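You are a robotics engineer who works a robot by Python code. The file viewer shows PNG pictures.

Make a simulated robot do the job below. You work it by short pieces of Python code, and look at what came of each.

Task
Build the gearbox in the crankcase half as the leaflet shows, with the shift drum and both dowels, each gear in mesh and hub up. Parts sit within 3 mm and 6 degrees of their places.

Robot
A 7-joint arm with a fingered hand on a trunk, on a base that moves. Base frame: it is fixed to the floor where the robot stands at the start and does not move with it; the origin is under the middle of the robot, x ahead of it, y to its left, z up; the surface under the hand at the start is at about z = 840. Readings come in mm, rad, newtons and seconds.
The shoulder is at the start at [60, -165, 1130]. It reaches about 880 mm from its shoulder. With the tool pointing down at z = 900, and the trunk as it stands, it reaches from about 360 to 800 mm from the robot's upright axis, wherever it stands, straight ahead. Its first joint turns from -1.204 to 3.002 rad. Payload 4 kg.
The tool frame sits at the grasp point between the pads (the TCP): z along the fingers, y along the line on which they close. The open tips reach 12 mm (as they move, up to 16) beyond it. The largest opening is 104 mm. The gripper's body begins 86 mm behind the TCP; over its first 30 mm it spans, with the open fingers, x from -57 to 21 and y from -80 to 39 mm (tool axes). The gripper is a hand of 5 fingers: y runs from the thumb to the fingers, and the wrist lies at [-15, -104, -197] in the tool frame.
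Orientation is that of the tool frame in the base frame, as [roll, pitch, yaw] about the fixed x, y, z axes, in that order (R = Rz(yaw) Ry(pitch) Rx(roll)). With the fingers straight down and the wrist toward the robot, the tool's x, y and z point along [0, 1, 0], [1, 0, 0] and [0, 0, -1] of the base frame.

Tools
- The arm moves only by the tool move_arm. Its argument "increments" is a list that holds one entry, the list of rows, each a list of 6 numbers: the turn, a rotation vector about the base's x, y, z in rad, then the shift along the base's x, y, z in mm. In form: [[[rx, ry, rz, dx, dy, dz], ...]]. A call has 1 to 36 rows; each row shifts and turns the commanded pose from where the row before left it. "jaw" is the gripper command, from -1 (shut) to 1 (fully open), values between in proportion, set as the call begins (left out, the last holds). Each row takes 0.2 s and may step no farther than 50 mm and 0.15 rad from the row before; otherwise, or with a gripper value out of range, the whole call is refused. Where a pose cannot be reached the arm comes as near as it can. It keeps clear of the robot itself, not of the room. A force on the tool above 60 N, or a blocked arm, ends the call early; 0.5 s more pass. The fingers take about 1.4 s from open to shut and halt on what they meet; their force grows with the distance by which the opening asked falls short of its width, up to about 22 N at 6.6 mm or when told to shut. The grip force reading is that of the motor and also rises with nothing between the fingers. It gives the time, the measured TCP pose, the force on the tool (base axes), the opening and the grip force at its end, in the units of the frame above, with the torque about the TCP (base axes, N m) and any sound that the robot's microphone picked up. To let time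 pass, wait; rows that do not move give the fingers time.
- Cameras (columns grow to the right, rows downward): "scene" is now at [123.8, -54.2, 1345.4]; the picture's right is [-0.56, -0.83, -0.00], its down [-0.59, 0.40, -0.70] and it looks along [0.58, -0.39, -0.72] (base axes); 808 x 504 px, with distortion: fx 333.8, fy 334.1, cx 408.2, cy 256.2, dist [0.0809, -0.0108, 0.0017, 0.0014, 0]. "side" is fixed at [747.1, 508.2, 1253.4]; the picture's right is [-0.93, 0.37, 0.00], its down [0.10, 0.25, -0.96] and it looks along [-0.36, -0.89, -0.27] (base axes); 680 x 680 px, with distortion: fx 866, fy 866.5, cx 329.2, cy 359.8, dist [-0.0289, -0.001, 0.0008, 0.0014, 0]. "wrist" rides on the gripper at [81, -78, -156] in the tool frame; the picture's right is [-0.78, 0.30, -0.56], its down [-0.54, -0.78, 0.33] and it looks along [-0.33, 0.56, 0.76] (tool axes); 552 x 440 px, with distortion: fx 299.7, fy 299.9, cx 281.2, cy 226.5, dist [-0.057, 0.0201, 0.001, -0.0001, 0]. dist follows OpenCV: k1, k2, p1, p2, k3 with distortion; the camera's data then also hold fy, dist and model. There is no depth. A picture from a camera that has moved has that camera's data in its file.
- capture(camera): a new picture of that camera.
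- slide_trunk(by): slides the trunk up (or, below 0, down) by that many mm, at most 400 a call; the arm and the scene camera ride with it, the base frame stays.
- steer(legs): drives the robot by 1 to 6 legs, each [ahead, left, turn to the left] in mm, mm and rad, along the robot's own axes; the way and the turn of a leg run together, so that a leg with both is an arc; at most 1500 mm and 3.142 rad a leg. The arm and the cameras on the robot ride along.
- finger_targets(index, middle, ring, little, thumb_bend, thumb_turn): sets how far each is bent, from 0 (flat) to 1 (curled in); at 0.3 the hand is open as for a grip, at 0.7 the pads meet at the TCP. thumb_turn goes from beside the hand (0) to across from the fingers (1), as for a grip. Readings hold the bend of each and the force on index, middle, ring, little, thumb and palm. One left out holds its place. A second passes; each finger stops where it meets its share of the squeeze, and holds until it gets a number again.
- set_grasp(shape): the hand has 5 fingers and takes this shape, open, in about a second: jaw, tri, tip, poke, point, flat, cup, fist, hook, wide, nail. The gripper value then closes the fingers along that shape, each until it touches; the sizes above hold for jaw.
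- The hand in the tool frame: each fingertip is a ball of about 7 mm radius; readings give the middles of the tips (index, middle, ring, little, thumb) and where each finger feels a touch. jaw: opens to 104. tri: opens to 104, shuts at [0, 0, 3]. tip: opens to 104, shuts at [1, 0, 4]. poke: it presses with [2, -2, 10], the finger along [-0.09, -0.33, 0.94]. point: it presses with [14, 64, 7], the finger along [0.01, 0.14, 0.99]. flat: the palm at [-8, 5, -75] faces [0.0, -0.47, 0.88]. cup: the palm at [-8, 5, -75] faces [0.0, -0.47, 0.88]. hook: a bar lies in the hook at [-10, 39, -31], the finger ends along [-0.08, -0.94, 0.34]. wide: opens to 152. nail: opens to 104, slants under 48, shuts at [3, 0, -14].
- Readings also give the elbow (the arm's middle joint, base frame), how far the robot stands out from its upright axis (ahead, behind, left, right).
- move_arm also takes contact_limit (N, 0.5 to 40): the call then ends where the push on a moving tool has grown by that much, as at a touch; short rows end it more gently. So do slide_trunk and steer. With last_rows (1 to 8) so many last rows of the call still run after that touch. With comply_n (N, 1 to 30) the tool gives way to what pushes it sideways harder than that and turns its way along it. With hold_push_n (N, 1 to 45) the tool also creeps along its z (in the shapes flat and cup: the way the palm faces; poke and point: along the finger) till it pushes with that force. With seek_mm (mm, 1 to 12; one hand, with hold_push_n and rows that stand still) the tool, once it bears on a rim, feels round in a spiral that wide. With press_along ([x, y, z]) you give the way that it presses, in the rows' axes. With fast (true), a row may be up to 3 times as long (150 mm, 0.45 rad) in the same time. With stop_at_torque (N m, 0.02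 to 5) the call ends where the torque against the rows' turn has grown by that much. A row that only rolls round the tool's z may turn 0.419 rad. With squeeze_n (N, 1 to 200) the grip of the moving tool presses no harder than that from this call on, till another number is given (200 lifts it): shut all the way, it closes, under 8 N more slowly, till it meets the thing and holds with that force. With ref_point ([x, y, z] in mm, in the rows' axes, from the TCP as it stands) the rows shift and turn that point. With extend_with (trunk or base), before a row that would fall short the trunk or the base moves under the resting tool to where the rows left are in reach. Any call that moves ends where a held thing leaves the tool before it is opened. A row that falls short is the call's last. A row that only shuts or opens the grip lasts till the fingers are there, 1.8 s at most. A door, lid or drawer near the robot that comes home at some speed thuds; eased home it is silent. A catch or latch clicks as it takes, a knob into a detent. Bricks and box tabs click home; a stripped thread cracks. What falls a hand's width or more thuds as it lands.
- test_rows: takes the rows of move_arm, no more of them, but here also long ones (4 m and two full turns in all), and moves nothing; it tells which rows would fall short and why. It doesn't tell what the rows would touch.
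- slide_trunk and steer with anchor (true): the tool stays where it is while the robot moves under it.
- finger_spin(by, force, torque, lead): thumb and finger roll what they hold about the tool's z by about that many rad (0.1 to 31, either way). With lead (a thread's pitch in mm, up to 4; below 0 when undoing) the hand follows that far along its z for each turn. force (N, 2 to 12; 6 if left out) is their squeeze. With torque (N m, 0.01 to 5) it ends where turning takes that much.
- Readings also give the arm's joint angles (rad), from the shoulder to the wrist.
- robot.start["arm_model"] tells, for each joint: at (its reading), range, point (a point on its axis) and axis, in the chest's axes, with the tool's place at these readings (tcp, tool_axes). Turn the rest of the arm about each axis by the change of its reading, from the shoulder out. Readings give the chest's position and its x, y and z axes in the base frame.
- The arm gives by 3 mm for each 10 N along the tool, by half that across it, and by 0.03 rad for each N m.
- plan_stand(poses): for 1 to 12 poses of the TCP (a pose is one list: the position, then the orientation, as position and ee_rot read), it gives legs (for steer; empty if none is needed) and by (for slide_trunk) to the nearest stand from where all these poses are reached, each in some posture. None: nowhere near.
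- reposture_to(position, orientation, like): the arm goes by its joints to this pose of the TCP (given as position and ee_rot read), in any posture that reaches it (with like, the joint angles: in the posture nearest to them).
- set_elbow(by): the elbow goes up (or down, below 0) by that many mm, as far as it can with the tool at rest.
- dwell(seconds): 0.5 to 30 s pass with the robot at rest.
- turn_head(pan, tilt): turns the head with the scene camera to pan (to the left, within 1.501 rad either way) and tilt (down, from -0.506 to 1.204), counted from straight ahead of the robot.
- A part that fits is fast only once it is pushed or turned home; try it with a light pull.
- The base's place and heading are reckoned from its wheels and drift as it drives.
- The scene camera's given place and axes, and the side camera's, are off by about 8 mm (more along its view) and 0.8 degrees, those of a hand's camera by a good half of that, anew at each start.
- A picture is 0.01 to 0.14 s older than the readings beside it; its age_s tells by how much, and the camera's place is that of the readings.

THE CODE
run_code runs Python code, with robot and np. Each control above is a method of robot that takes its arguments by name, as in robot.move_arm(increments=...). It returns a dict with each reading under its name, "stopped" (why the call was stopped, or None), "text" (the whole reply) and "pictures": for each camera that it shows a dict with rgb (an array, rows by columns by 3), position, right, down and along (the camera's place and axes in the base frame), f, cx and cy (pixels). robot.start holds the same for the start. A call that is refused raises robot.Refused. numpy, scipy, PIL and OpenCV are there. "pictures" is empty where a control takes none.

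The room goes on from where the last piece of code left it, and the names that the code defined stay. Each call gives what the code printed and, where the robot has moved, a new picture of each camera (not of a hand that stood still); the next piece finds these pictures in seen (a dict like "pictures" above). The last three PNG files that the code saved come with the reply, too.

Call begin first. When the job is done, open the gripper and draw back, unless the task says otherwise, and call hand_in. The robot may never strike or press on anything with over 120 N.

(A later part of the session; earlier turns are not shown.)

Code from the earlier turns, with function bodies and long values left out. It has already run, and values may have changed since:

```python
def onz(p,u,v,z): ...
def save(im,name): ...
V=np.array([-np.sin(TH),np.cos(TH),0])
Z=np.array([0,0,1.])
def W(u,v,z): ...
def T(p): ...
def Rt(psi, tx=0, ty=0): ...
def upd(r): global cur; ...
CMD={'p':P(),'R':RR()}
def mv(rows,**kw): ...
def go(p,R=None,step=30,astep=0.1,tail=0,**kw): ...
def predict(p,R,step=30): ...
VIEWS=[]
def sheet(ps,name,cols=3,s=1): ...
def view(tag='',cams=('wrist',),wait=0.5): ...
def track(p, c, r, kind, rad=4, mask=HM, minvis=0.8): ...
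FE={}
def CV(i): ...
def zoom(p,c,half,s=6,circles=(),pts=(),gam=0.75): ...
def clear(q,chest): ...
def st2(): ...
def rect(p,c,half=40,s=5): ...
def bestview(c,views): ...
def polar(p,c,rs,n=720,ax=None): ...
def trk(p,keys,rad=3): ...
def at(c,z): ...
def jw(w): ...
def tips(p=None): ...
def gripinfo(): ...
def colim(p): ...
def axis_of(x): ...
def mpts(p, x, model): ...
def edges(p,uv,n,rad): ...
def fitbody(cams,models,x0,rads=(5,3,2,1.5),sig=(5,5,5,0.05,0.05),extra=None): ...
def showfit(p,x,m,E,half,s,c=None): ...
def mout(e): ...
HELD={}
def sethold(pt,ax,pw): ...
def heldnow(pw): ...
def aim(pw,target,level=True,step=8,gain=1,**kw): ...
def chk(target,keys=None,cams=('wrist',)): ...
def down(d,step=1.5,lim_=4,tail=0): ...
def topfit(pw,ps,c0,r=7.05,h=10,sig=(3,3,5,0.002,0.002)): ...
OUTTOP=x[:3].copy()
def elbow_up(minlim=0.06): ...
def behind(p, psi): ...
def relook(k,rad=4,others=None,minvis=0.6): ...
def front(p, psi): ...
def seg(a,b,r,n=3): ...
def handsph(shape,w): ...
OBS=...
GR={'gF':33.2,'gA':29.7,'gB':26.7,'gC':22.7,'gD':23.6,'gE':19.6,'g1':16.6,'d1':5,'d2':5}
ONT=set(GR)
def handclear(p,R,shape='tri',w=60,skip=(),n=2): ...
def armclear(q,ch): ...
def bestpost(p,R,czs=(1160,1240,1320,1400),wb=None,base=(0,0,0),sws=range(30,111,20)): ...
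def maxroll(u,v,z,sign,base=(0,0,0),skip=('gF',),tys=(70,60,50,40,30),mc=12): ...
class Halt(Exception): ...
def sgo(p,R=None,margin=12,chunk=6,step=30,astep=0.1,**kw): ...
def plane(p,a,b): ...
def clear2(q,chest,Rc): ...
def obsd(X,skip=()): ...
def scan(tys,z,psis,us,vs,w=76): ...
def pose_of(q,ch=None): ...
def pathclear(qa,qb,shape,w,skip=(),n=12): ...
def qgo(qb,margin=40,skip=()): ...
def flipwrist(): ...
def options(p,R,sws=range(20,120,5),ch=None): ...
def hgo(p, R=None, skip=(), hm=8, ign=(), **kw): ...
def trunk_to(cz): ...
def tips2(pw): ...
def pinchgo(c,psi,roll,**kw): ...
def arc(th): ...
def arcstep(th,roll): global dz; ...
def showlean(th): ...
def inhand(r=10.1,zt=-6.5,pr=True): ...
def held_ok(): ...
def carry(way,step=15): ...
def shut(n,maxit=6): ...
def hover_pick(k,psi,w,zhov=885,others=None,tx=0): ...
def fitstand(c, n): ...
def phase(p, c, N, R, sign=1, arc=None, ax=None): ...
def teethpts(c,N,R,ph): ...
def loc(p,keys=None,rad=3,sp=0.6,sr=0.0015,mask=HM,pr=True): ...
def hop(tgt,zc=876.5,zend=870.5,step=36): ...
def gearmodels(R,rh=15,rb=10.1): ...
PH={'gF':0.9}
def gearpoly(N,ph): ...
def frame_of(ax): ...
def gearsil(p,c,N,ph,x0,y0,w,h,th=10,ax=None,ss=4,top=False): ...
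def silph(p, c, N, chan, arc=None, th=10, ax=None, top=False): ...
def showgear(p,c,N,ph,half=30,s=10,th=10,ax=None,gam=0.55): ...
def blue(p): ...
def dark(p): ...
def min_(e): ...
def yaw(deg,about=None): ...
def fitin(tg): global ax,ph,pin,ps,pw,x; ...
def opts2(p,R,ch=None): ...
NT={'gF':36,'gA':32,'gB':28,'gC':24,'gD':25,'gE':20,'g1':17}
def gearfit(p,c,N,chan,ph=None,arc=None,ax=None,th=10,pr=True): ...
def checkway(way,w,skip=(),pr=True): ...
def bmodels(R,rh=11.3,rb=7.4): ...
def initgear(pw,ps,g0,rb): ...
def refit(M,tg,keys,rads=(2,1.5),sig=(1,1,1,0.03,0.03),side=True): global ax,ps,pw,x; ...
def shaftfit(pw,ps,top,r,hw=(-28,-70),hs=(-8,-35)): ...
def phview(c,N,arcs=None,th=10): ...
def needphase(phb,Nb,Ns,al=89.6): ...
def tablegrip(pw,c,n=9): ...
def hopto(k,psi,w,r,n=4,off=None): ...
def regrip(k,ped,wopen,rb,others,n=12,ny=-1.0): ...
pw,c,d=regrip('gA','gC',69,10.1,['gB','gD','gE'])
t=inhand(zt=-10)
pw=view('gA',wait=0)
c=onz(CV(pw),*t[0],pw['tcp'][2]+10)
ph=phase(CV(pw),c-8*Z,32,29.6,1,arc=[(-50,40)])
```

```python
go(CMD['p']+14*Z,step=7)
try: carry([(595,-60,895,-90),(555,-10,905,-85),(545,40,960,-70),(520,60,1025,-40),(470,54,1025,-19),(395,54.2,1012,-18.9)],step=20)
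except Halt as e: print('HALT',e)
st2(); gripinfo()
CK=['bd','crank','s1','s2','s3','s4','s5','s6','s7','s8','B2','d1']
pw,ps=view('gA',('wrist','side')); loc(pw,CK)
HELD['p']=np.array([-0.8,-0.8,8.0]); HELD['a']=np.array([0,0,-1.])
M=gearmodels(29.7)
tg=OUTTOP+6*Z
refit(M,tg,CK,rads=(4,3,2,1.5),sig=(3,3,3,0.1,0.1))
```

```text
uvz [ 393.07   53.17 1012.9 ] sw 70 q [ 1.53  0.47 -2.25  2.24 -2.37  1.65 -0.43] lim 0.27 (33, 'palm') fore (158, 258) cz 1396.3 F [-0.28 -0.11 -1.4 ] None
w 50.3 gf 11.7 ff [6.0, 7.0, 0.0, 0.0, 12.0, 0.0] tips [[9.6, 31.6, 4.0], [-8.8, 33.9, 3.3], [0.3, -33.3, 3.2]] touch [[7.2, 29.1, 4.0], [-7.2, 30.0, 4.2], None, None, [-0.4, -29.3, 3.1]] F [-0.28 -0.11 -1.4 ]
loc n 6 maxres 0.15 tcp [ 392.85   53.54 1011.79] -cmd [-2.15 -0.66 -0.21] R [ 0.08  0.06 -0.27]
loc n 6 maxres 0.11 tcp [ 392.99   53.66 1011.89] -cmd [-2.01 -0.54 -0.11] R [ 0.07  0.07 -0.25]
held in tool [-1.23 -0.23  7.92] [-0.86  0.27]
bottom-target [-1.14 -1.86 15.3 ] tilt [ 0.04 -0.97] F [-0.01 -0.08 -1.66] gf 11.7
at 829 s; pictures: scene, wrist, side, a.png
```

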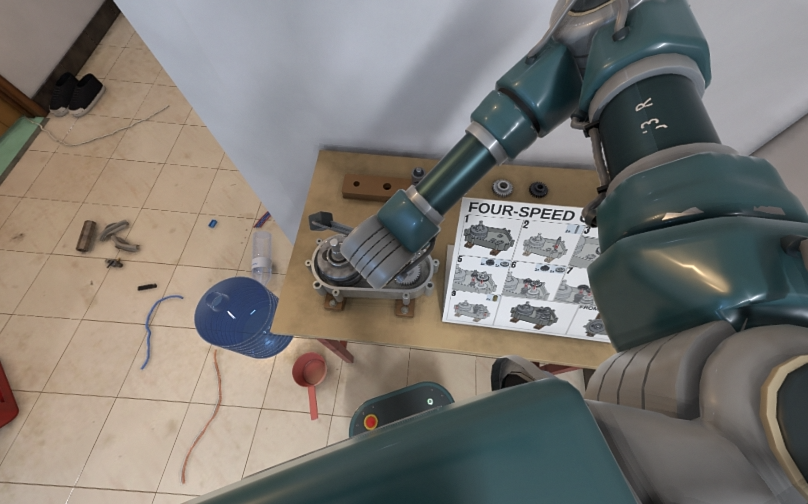

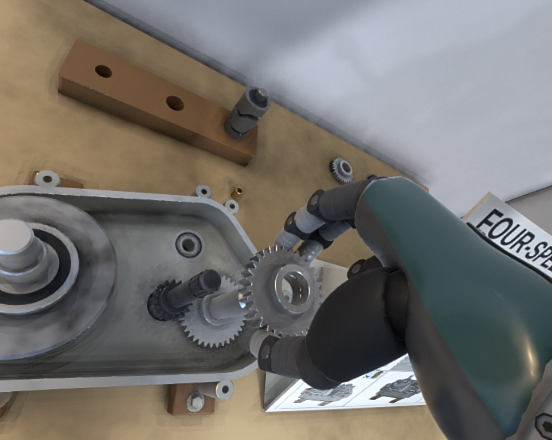

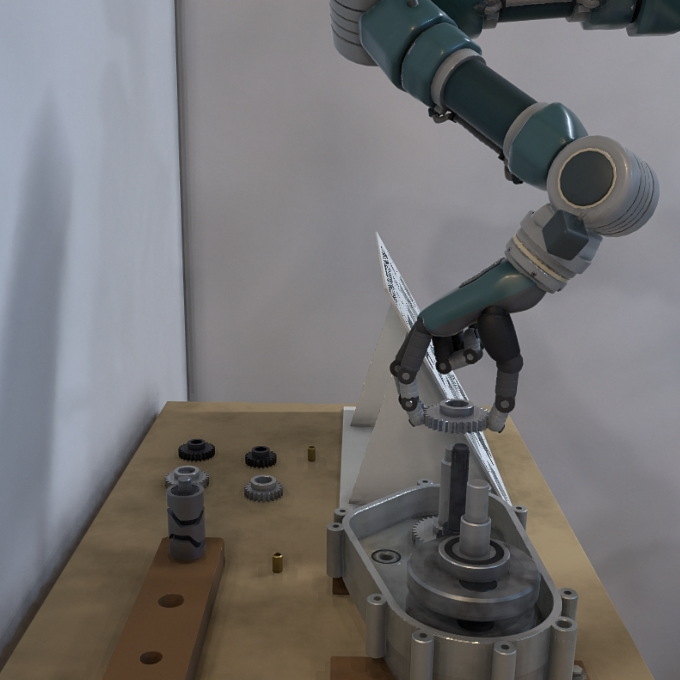

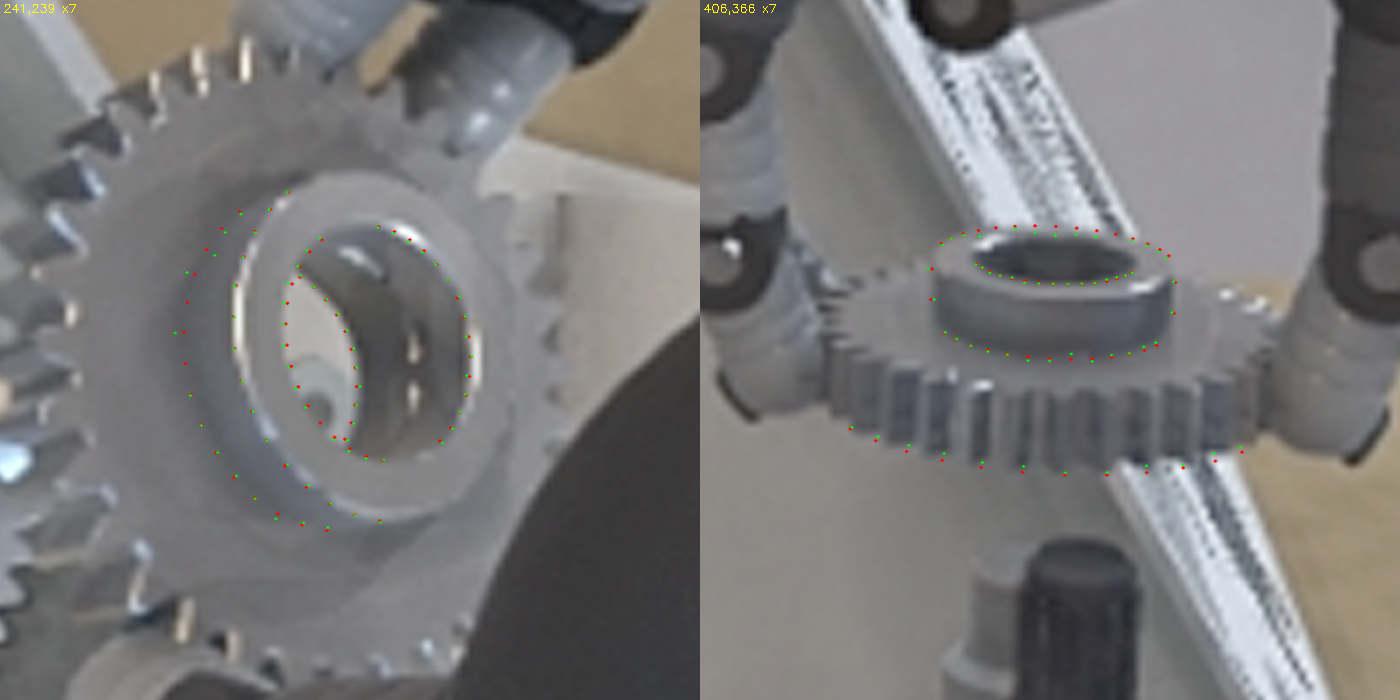

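```python
def thread(top,keys,zstop,stub=True):
    global pw
    aim(pw,top+4*Z,step=5); pw=chk(top+4*Z,keys)
    if stub:
        aim(pw,top-7*Z,step=3,contact_limit=3); pw=chk(top-7*Z,keys)
        aim(pw,top-9*Z,step=2,contact_limit=3); pw=chk(top-9*Z,keys)
    r=down(16,step=2,lim_=3); pw=chk(at(top,zstop),keys)
    if r['stopped']: raise Halt('stopped')
    d=heldnow(pw)[0][2]-zstop; r=down(d,step=3,lim_=3); pw=chk(at(top,zstop),keys)
thread(OUTTOP,CK,926)
pt,ax=heldnow(pw); pc=CV(pw); cA=pt+10*ax
for a in [(40,130),(-90,-20),(-10,50),(130,190)]: print(a,phase(pc,cA,32,29.6,1,arc=[a],ax=ax))
c=W(394,97.2,919); d=T(pc['position']-c); a=np.degrees(np.arctan2(d[1],d[0])); print(a,[silph(pc,c,17,dark(pw),arc=ar) for ar in ([(a-130,a-60)],[(a+60,a+110)],[(a-50,a+50)])])
im=zoom(pc,(cA+c)/2,70,7,pts=np.r_[teethpts(cA,32,29.4,8.35),teethpts(c,17,16.2,9.6)],gam=0.55); save(im,'a.png')
```

```text
loc n 6 maxres 0.13 tcp [394.82  55.81 994.55] -cmd [-1.31 -0.38 -0.14] R [ 0.26 -0.31  0.29]
   held-target [ 0.76  0.18 -0.04] tilt [-0.38 -0.2 ] F [-0.31  0.13 -2.19]
loc n 6 maxres 0.19 tcp [394.16  54.67 982.95] -cmd [-1.27 -1.37 -0.77] R [-0.15 -0.22  0.27]
   held-target [ 0.03 -1.05 -0.62] tilt [0.09 0.41] F [ 0.05 -0.11 -1.73]
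loc n 6 maxres 0.17 tcp [394.17  56.63 981.64] -cmd [-1.22 -0.4  -0.71] R [0.03 0.01 0.27]
   held-target [0.02 0.99 0.06] tilt [ 0.24 -0.18] F [-0.15  0.21 -1.71]
down: z 966.8 moved 15.5 F [ 0.18 -0.37 -1.55] Tq [-0.01 -0.03 -0.01] 
loc n 6 maxres 0.2 tcp [394.81  56.26 966.45] -cmd [-0.57 -0.77  0.1 ] R [0.03 0.   0.27]
   held-target [ 0.67  0.62 32.55] tilt [ 0.23 -0.18] F [-0.08 -0.16 -1.84]
down: z 933.1 moved 33.2 F [ 0.47 -0.91 -1.74] Tq [-0.01 -0.03  0.  ] 
loc n 5 maxres 0.1 tcp [394.29  56.33 932.96] -cmd [-1.1  -0.7  -0.84] R [ 0.09 -0.    0.27]
   held-target [ 0.14  0.71 -0.94] tilt [ 0.22 -0.24] F [ 0.63 -0.58 -2.01]
(40, 130) (np.float64(8.916517408756487), np.float64(2.528987050825426))
(-90, -20) (np.float64(1.38377275787772), np.float64(0.33742308416683386))
(-10, 50) (np.float64(8.259741996486792), np.float64(0.512605008217333))
(130, 190) (np.float64(5.984507947333545), np.float64(6.6980655698082625))
123.45020586853806 [(7.68, 0.61), (9.62, 0.16), (20.66, 0.3)]
at 840 s; pictures: scene, wrist, side, a.png
```

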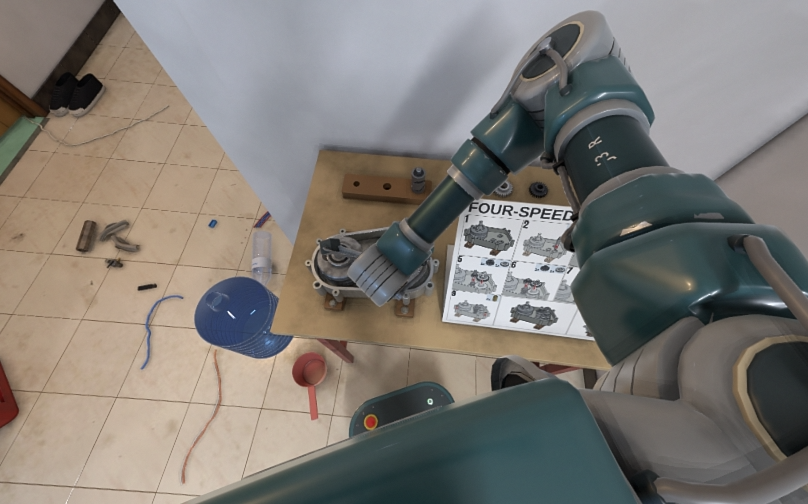

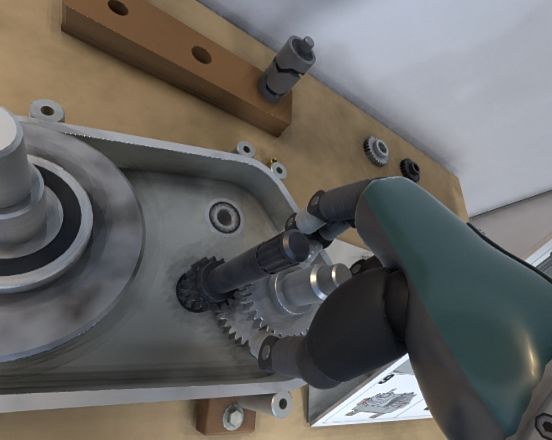

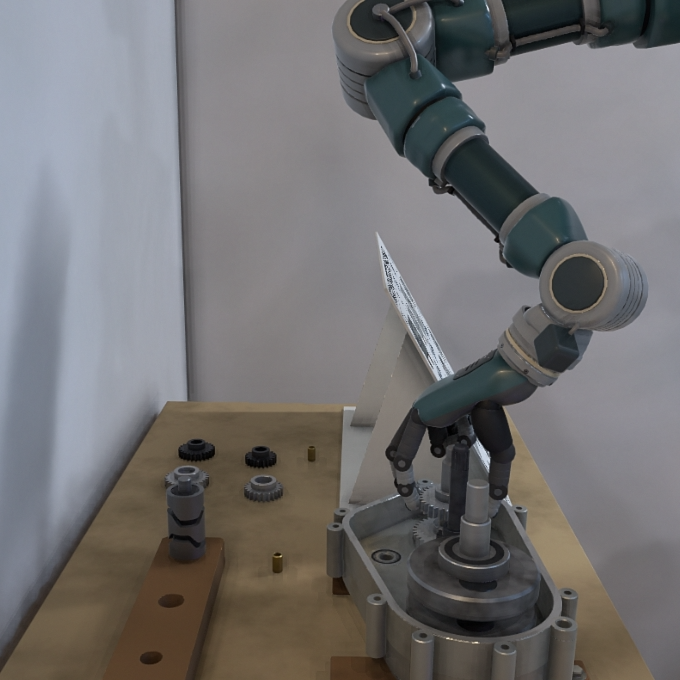

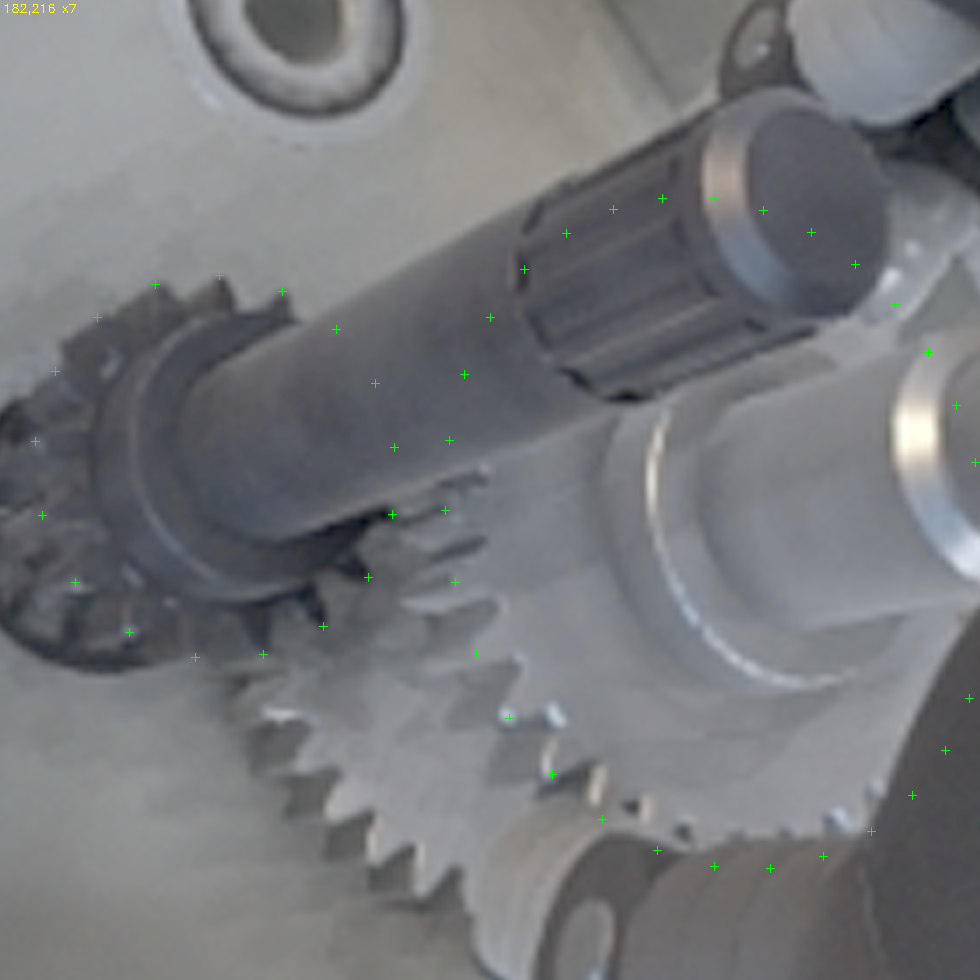

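```python
go(CMD['p']-0.4*V,step=1)
r=down(19,step=1.0,lim_=3); pw=chk(at(OUTTOP,909),CK); gripinfo()
```

```text
STOPPED: stopped in row 19: the force on the tool changed by as much as was asked; the commanded pose now lies on the row's line, as far along as the tool got
down: z 918.1 moved 15.7 F [ 0.58 -0.12 -0.77] Tq [-0.01 -0.03  0.02] 
loc n 5 maxres 0.11 tcp [394.82  56.61 916.94] -cmd [-0.56 -0.03 -1.06] R [ 0.04 -0.02  0.06]
   held-target [0.68 0.96 0.04] tilt [ 0.2  -0.12] F [ 0.85  0.66 -0.52]
w 50.5 gf 12.7 ff [6.0, 6.3, 0.0, 0.1, 12.4, 0.0] tips [[7.1, 32.2, 3.5], [-7.2, 34.2, 3.9], [0.9, -33.8, 3.4]] touch [[5.0, 28.0, 4.1], [-8.0, 28.4, 3.9], None, None, [0.4, -28.4, 2.6]] F [ 0.85  0.66 -0.52]
at 846 s; pictures: scene, wrist, side
```

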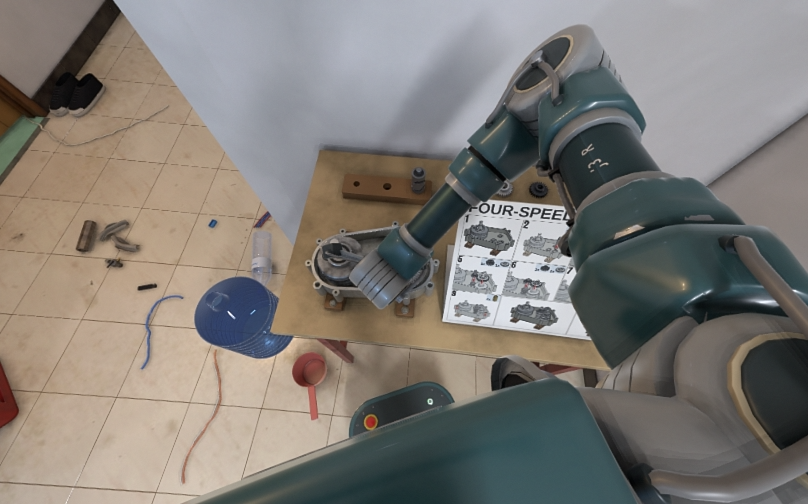

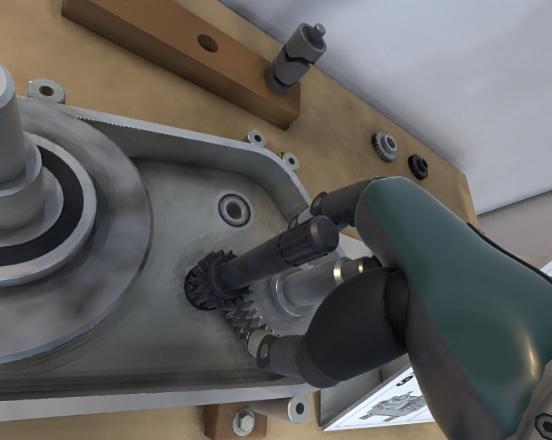

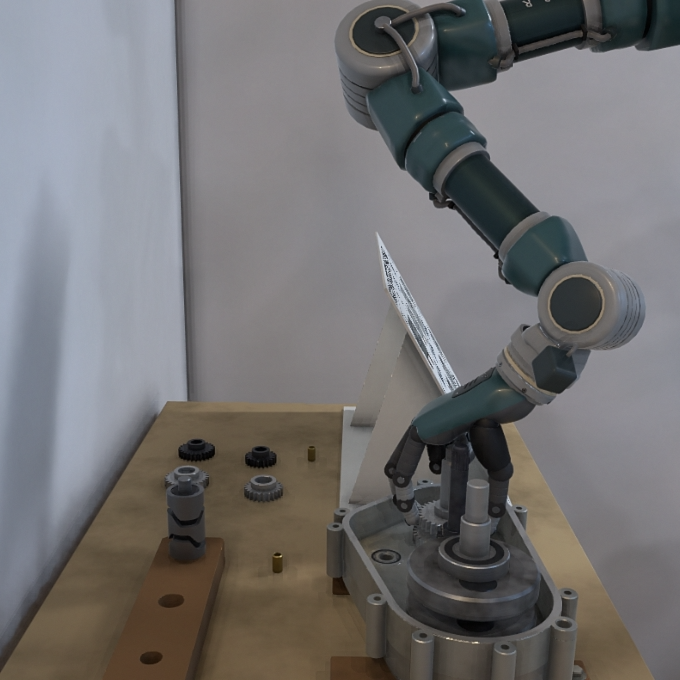

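```python
mv([[0.]*6]*4,jaw=jw(64)); gripinfo()
go(CMD['p']+22*Z,step=3,contact_limit=3); go(at(CMD['p'],1025),step=10)
OBS['gAo']=((393.7,54.2),29.7,919.2); OBS['gAh']=((393.7,54.2),15,927.2)
hgo(W(420,90,1030),Rt(-100),jaw=jw(52))
pw,ps=view('gAseat',('wrist','side')); loc(pw,CK)
g=W(393.7,54.3,927); g2=W(394,97.1,927)
sheet([zoom(CV(pw),(g+g2)/2,55,8,circles=[(g,15),(g2,11.3),(g-8*Z,29.4)],gam=0.6),zoom(CV(ps),g,50,8,circles=[(g,15),(g-8*Z,29.4)],gam=0.6)],'a.png',2)
```

```text
w 65.8 gf 0.1 ff [0.1, 0.0, 0.0, 0.1, 0.1, 0.0] tips [[8.6, 39.3, 4.1], [-8.0, 39.5, 3.9], [-0.4, -40.0, 2.6]] touch None F [ 0.48  0.3  -0.02]
loc n 5 maxres 0.15 tcp [ 418.85   89.01 1027.72] -cmd [-1.15 -0.99 -2.28] R [-0.24  0.12 -0.13]
at 856 s; pictures: scene, wrist, side, a.png
```

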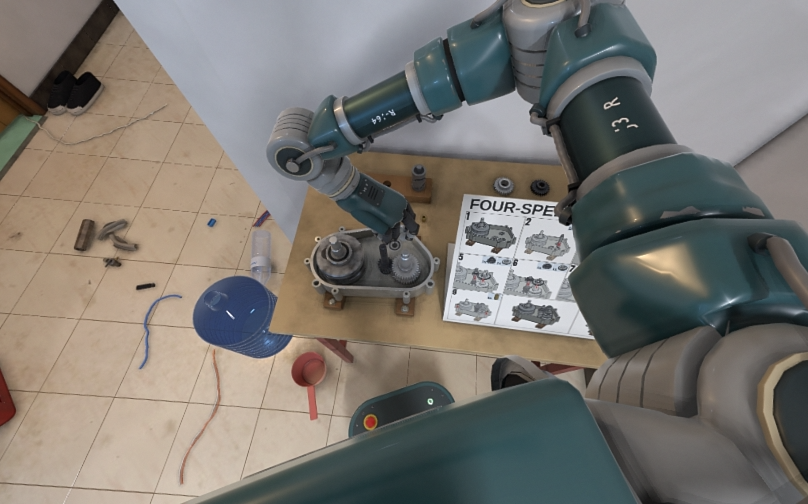

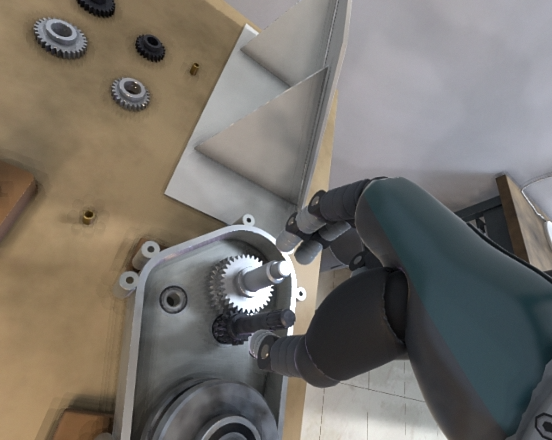

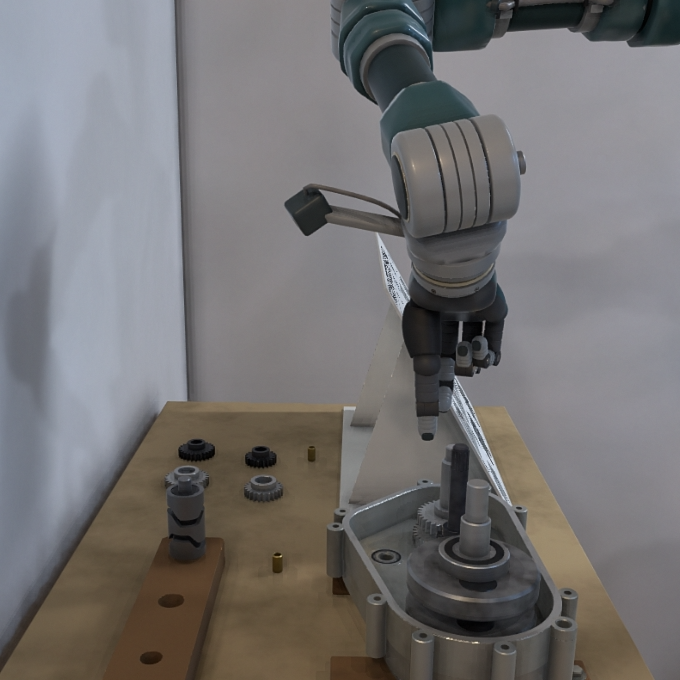

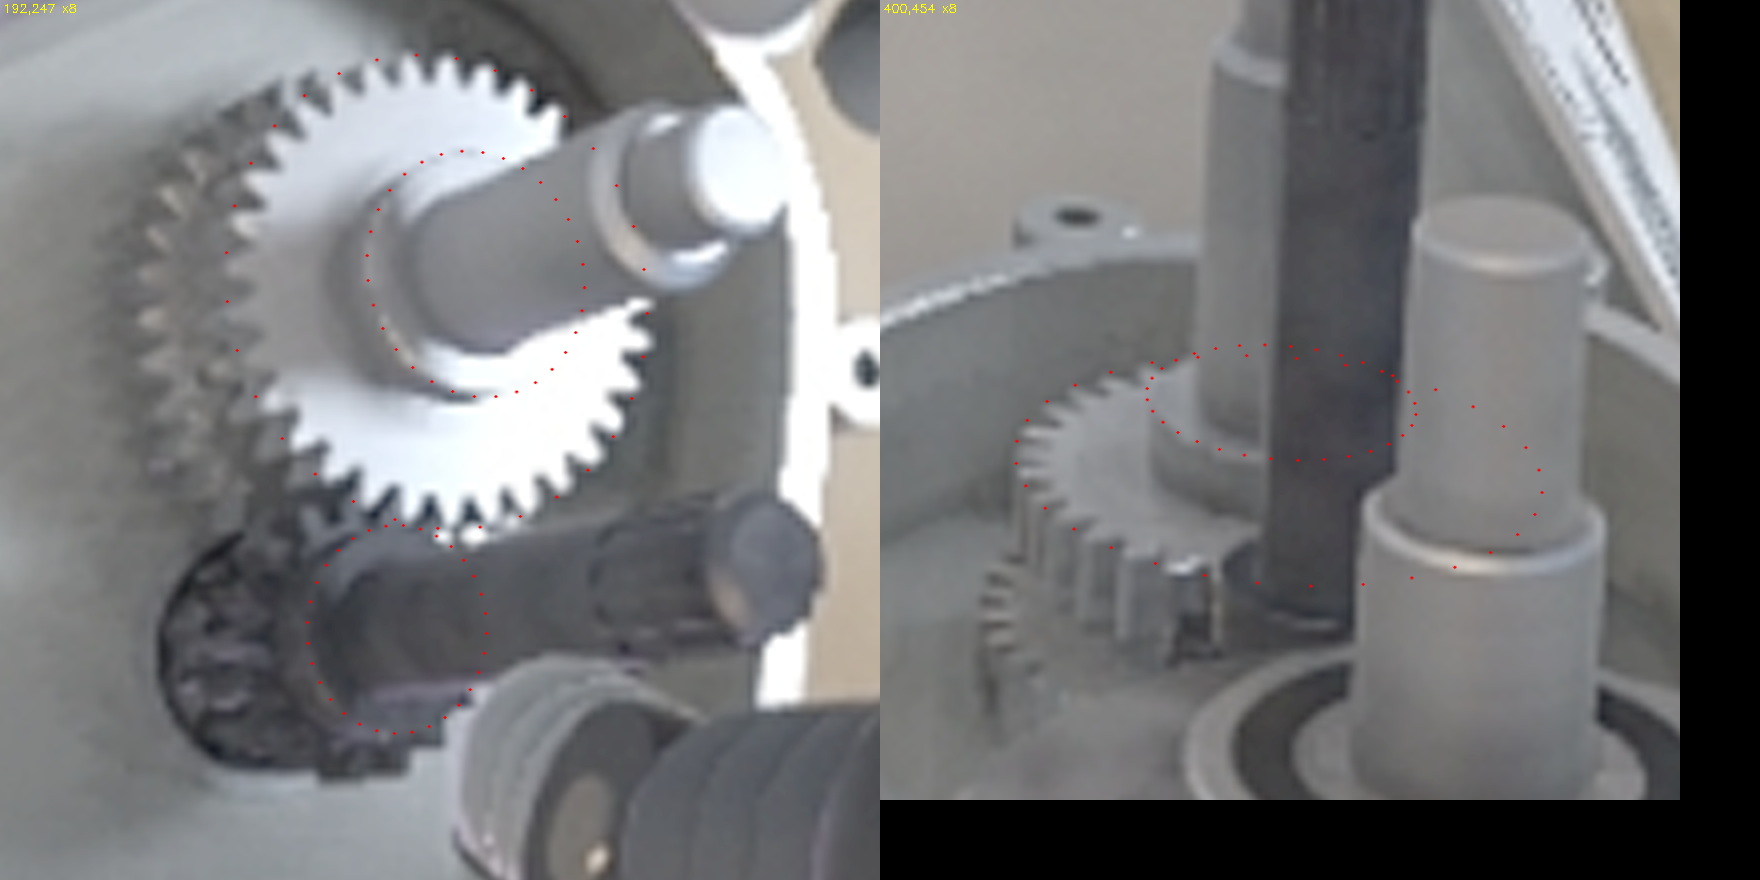

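```python
def modof(N): return 42.875*2/48 if N in (20,28) else 1.75
def gearpoly(N,ph):
    m=modof(N); rp=m*N/2; prof=[(rp-1.25*m,-1.5),(rp,-1.15),(rp+m-0.4,-0.45),(rp+m-0.4,0.45),(rp,1.15),(rp-1.25*m,1.5)]
    o=[]
    for k in range(N):
        a=np.radians(ph+k*360/N); e=np.array([np.cos(a),np.sin(a)]); t=np.array([-e[1],e[0]])
        o+=[r_*e+w_*t for r_,w_ in prof]
    return np.array(o)
def tobehind(k,psi,w):
    u,v,z=T(FE[k]['c'])
    hgo(W(520,80,1050),Rt(-90),jaw=jw(w)); hgo(W(600,-30,1040),Rt(max(psi,-90))); elbow_up(0.15)
    hgo(W(u,v+30,990),Rt(psi)); elbow_up(0.15); hgo(W(u,v,930),Rt(psi),step=20); elbow_up(0.15); st2()
tobehind('gE',-105,52)
FE['gE']['r']=7.45
pw,c=hover_pick('gE',-105,52,others=['gB','gC','gD'],tx=-0.5)
c2,ph2,sc_=gearfit(CV(pw),at(c,850.5),20,dark(pw),arc=[(-60,80)])
print('in tool',pw['Rtool'].T@(c-pw['tcp']))
save(np.hstack([showgear(CV(pw),c2,20,ph2,40,8),zoom(CV(pw),c,40,8,circles=[(c,7.45),(c,11.5)],gam=0.5)]),'a.png')
```

```text
uvz [ 591.27 -246.06  927.2 ] sw 47 q [ 1.51  0.86 -2.4   1.31 -1.67  1.31 -0.37] lim 0.17 (44, 'cam') fore (102, 116) cz 1390.8 F [ 1.58 -0.43 -0.6 ] None
loc n 2 maxres 0.12 tcp [ 590.22 -246.24  901.16] -cmd [-2.13  0.18 -3.84] R [-0.12 -0.03 -0.54]
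gE seen at [ 591.07 -244.97  859.05] shift [-1.27  1.45  0.  ] scale 1.0 score 4.8
uvz [ 592.52 -246.19  878.4 ] sw 40 q [ 1.4   0.76 -2.44  1.16 -1.6   1.21 -0.39] lim 0.13 (41, 'cam') fore (81, 113) cz 1388.5 F [-0.08  0.18 -0.3 ] None
loc n 2 maxres 0.03 tcp [ 590.55 -245.69  880.04] -cmd [-2.64 -0.54 -0.85] R [-0.08 -0.04  0.06]
gE seen at [ 589.45 -245.67  859.05] shift [-1.62 -0.7   0.  ] scale 1.01 score 4.8
gearfit [ 590.07 -245.51  850.5 ] ph 0.91 corr 0.917
in tool [-1.09  0.05 20.99]
at 870 s; pictures: scene, wrist, side, a.png
```

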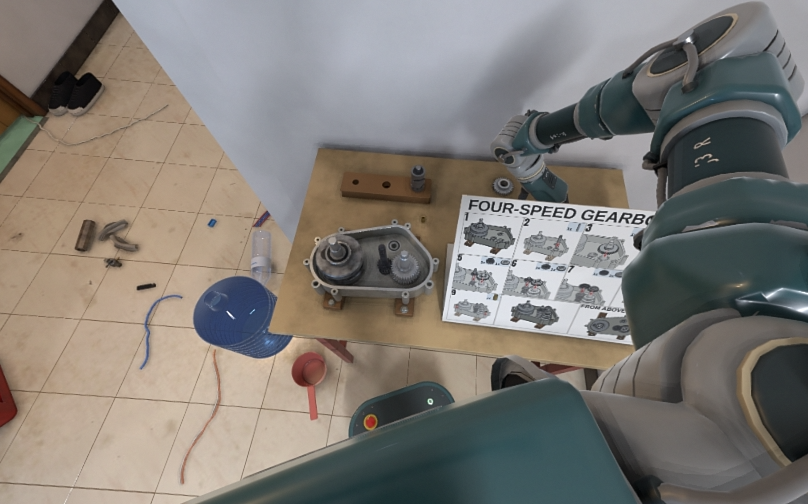

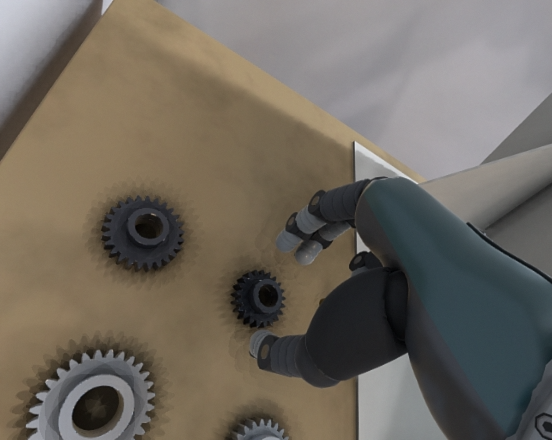

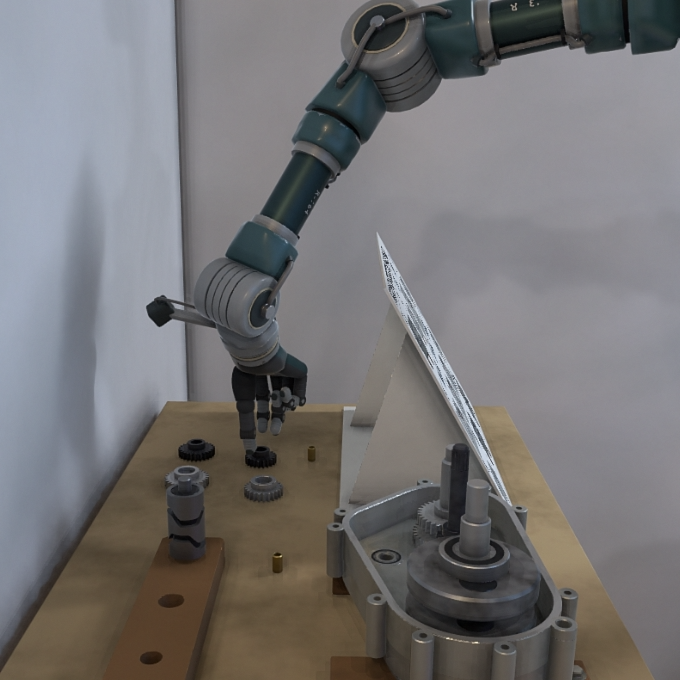

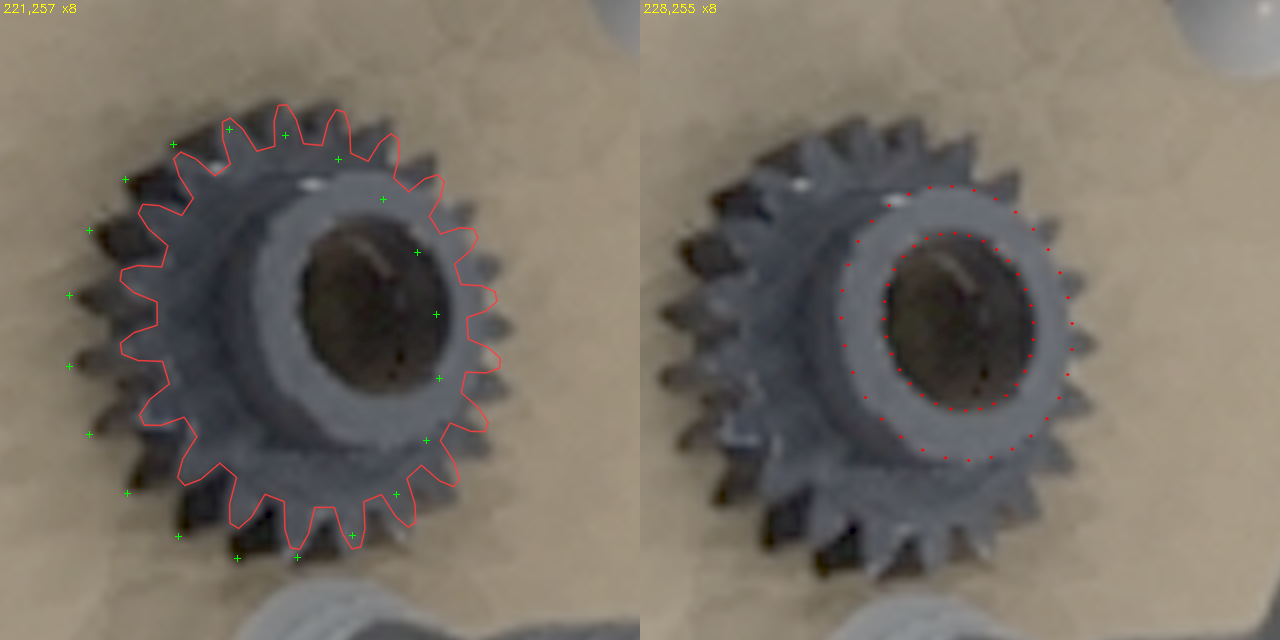

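```python
def modof(N): return 1.75
for N in (20,21,22): print(N,gearfit(CV(pw),at(c,850.5),N,dark(pw),pr=False)[1:])
c2,ph2,sc_=gearfit(CV(pw),at(c,850.5),21,dark(pw))
for N in (24,25,26): print('gD',N,gearfit(CV(pw),at(FE['gD']['c'],850.5),N,dark(pw),pr=False)[1:])
c3,ph3,sc_=gearfit(CV(pw),at(FE['gD']['c'],850.5),25,dark(pw))
NT['gE']=21; GR['gE']=20
pB=[p for p in VIEWS if p['tag']=='gA'][0]
for N in (27,28,29): print('gB',N,phase(CV(pB),at(FE['gB']['c'],850.5),N,26.2,1))
save(np.hstack([showgear(CV(pw),c2,21,ph2,40,7),showgear(CV(pw),c3,25,ph3,40,7),showgear(CV(pB),at(FE['gB']['c'],850.5),28,phase(CV(pB),at(FE['gB']['c'],850.5),28,26.2,1)[0],56,5)]),'a.png')
```

```text
20 (np.float64(1.309113836569505), np.float64(0.6678189039230347))
21 (np.float64(1.671006537834389), np.float64(0.7992089986801147))
22 (np.float64(10.798111653806895), np.float64(0.7860788106918335))
gearfit [ 590.02 -245.43  850.5 ] ph 1.67 corr 0.799
gD 24 (np.float64(4.564268909532632), np.float64(0.5505293607711792))
gD 25 (np.float64(9.844134811250479), np.float64(0.7181547284126282))
gD 26 (np.float64(8.247086201485894), np.float64(0.7803869843482971))
gearfit [ 674.66 -266.69  850.5 ] ph 9.84 corr 0.718
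gB 27 (np.float64(0.9439667237150685), np.float64(5.013220544404695))
gB 28 (np.float64(3.8306876141640367), np.float64(17.97193590084321))
gB 29 (np.float64(6.656407606113296), np.float64(3.1139539565053225))
at 870 s; pictures: a.png
```

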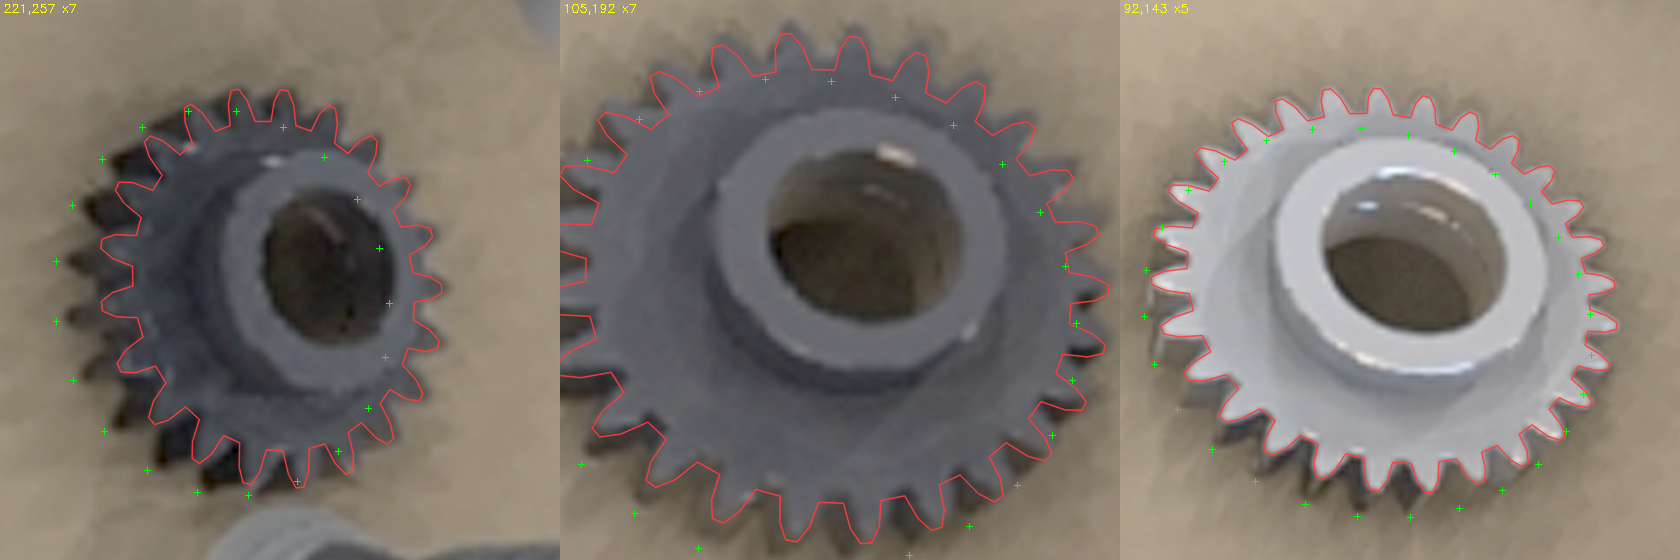

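```python
tablegrip(pw,at(c2,858.5)); t=inhand(7.45,-7); ONT.discard('gE')
pw=view('gE',wait=0); loc(pw,['gB','gD']); cc=onz(CV(pw),*t[0],858.5); off=T(at(cc-CMD['p'],0))[:2]; print('gear-cmd',off)
hopto('gC',-105,36,7.45,n=3,off=-off); t=inhand(7.45,-7)
pw=view('gE',wait=0); loc(pw,['gB','gD'])
save(zoom(CV(pw),pw['tcp'],60,6,circles=[(FE['gC']['c'],15),(FE['gC']['c']+18*Z,11.5)],gam=0.6),'a.png')
```

```text
STOPPED: stopped in row 6: the force on the tool changed by as much as was asked; the commanded pose now lies on the row's line, as far along as the tool got
down: z 852.9 moved 4.9 F [0.11 0.03 0.14] Tq [-0.04  0.01 -0.06] 
w 52.1 gf 0.0 ff [0.0, 0.1, 0.1, 0.0, 0.1, 0.0] tips [[9.1, 32.5, 4.1], [-8.4, 33.3, 3.9], [-0.5, -33.9, 3.8]] touch None F [ 0.31  0.18 -0.21]
w 31.1 gf 6.1 ff [4.7, 3.2, 0.0, 0.0, 8.1, 0.0] tips [[8.9, 22.0, 3.4], [-9.3, 21.1, 4.3], [1.1, -26.1, 3.3]] touch [[6.4, 17.4, 3.1], [-5.6, 16.9, 4.4], None, None, [2.2, -21.7, 4.8]] F [-0.85 -0.33  1.56]
  t 881.3 bore px [286.88 289.67] scale 1.023 w 31.1 [[6.4, 17.4, 3.1], [-5.6, 16.9, 4.4], [2.2, -21.7, 4.8]]
loc n 1 maxres 0.02 tcp [ 589.94 -245.6   852.65] -cmd [-2.88 -0.63  0.65] R [-0.09  0.02  0.02]
gear-cmd [-0.97  1.28]
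8 rows; max step 26.0 0.002 [(10, 'gC'), (39, 'd2'), (44, 'wall'), (46, 'gB'), (63, 'leaf')]
(48, 'cam')
w 31.0 gf 9.3 ff [5.5, 4.0, 0.1, 0.0, 9.5, 0.0] tips [[8.9, 22.0, 3.4], [-9.3, 21.1, 4.3], [-0.2, -25.9, 2.5]] touch [[7.5, 17.0, 3.9], [-6.2, 17.1, 3.7], None, None, [1.3, -21.1, 2.9]] F [ 0.28 -0.42 -0.4 ]
STOPPED: stopped in row 4: the force on the tool changed by as much as was asked; the commanded pose now lies on the row's line, as far along as the tool got
down: z 871.0 moved 1.5 F [0.18 0.33 0.9 ] Tq [ 0.03 -0.02  0.01] 
uvz [ 580.25 -152.56  871.  ] sw 60 q [ 1.24  0.68 -2.08  1.16 -1.77  1.43 -0.28] lim 0.48 (54, 'cam') fore (59, 127) cz 1387.0 F [-0.25  0.33  1.6 ] None
  t 885.0 bore px [287.79 288.47] scale 0.854 w 29.8 [[8.0, 16.6, 4.2], [-6.7, 17.5, 3.8], [1.8, -20.7, 3.6]]
loc n 2 maxres 0.16 tcp [ 579.88 -152.95  870.74] -cmd [-0.87 -0.17 -0.16] R [-0.01 -0.04 -0.54]
at 885 s; pictures: scene, wrist, side, a.png
```

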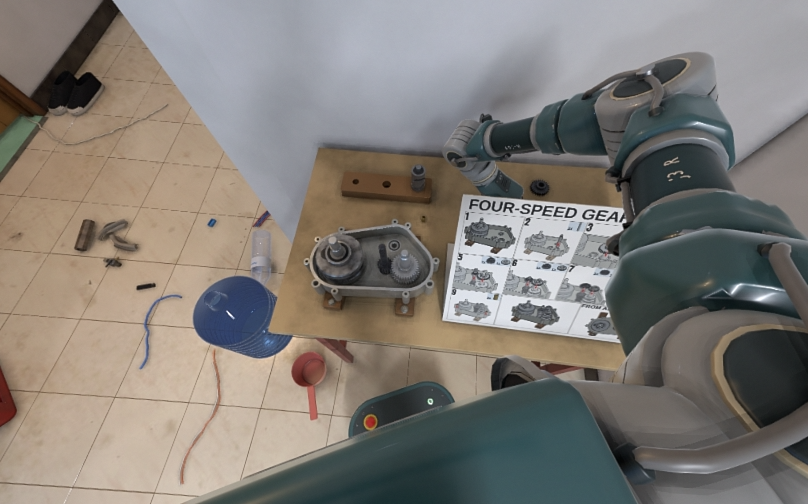

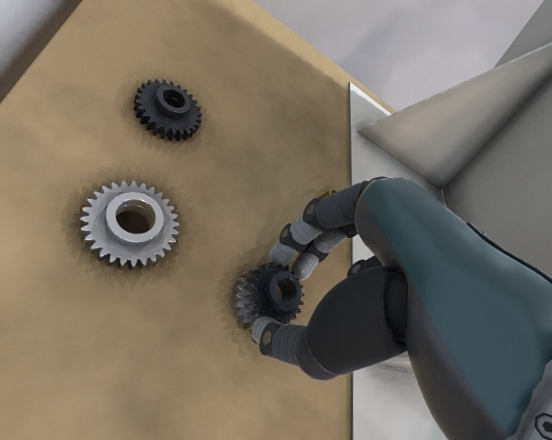

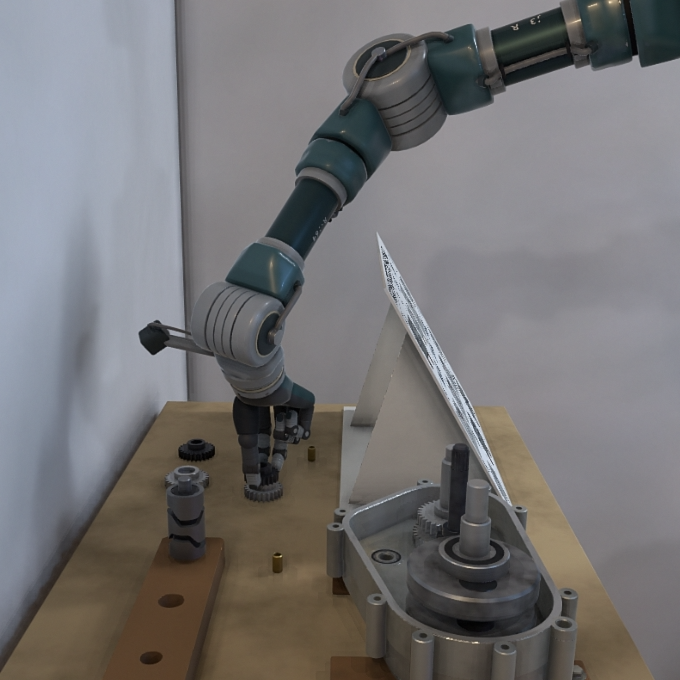

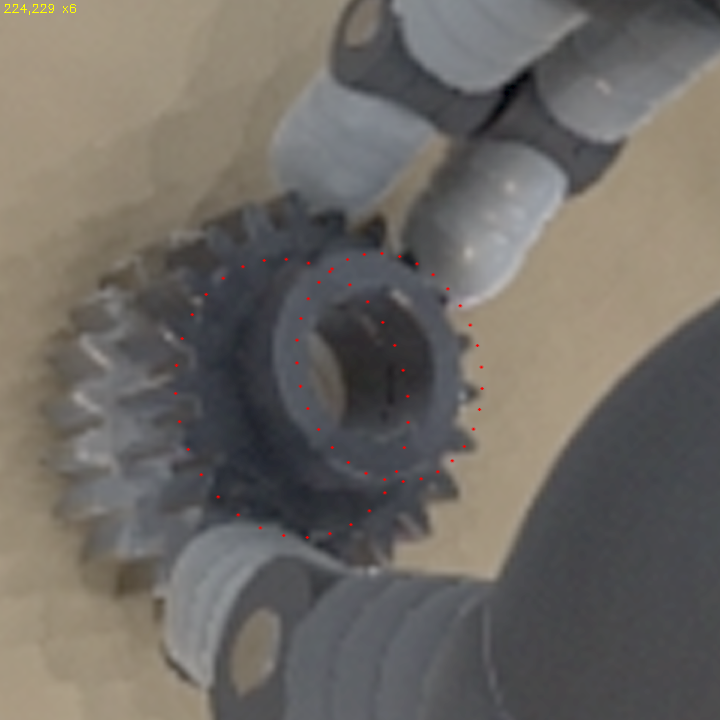

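```python
def regrip_black(k,ped,wopen,wnear,others,n=10,ny=-1.0,arc=None,zt=876.4):
    global pw,c,ph2
    mv([[0.]*6]*2,squeeze_n=3); mv([[0.]*6]*4,jaw=jw(wopen))
    pw=view(k); loc(pw,others); pc=CV(pw)
    g0=at(pw['tcp']+pw['Rtool']@np.array([0,-2,0]),zt); M=bmodels(GR[k]); mw=[m for m in M[0] if m[1]>-10]
    t=track(pc,g0,11.2,'disc',6,mask=None); t2=track(pc,g0,7.45,'hole',6,mask=None); g1=onz(pc,*t2[0],zt)
    x,sd_,E=fitbody([pc],[mw],np.r_[g1,0,0],rads=(3,2,1.5),sig=(3,3,0.05,0.001,0.001)); c=x[:3]
    print(T(c),'in tool',pw['Rtool'].T@(c-pw['tcp']))
    save(showfit(pc,x,mw,E[0],45,8,c-5*Z),'a.png')
    d=at(c-ny*pw['Rtool'][:,1]-pw['tcp'],0)+(zt-10.4-pw['tcp'][2])*Z; print('shift',T(d))
    return d
d=regrip_black('gE','gC',50,42,['gB','gD'])
```

```text
loc n 2 maxres 0.17 tcp [ 579.82 -153.31  870.4 ] -cmd [-0.93 -0.53 -0.5 ] R [-0.05 -0.01 -0.62]
[ 581.92 -151.34  876.41] in tool [ 1.51 -2.41 -6.02]
shift [ 1.84  1.01 -4.4 ]
at 888 s; pictures: scene, wrist, side, a.png
```

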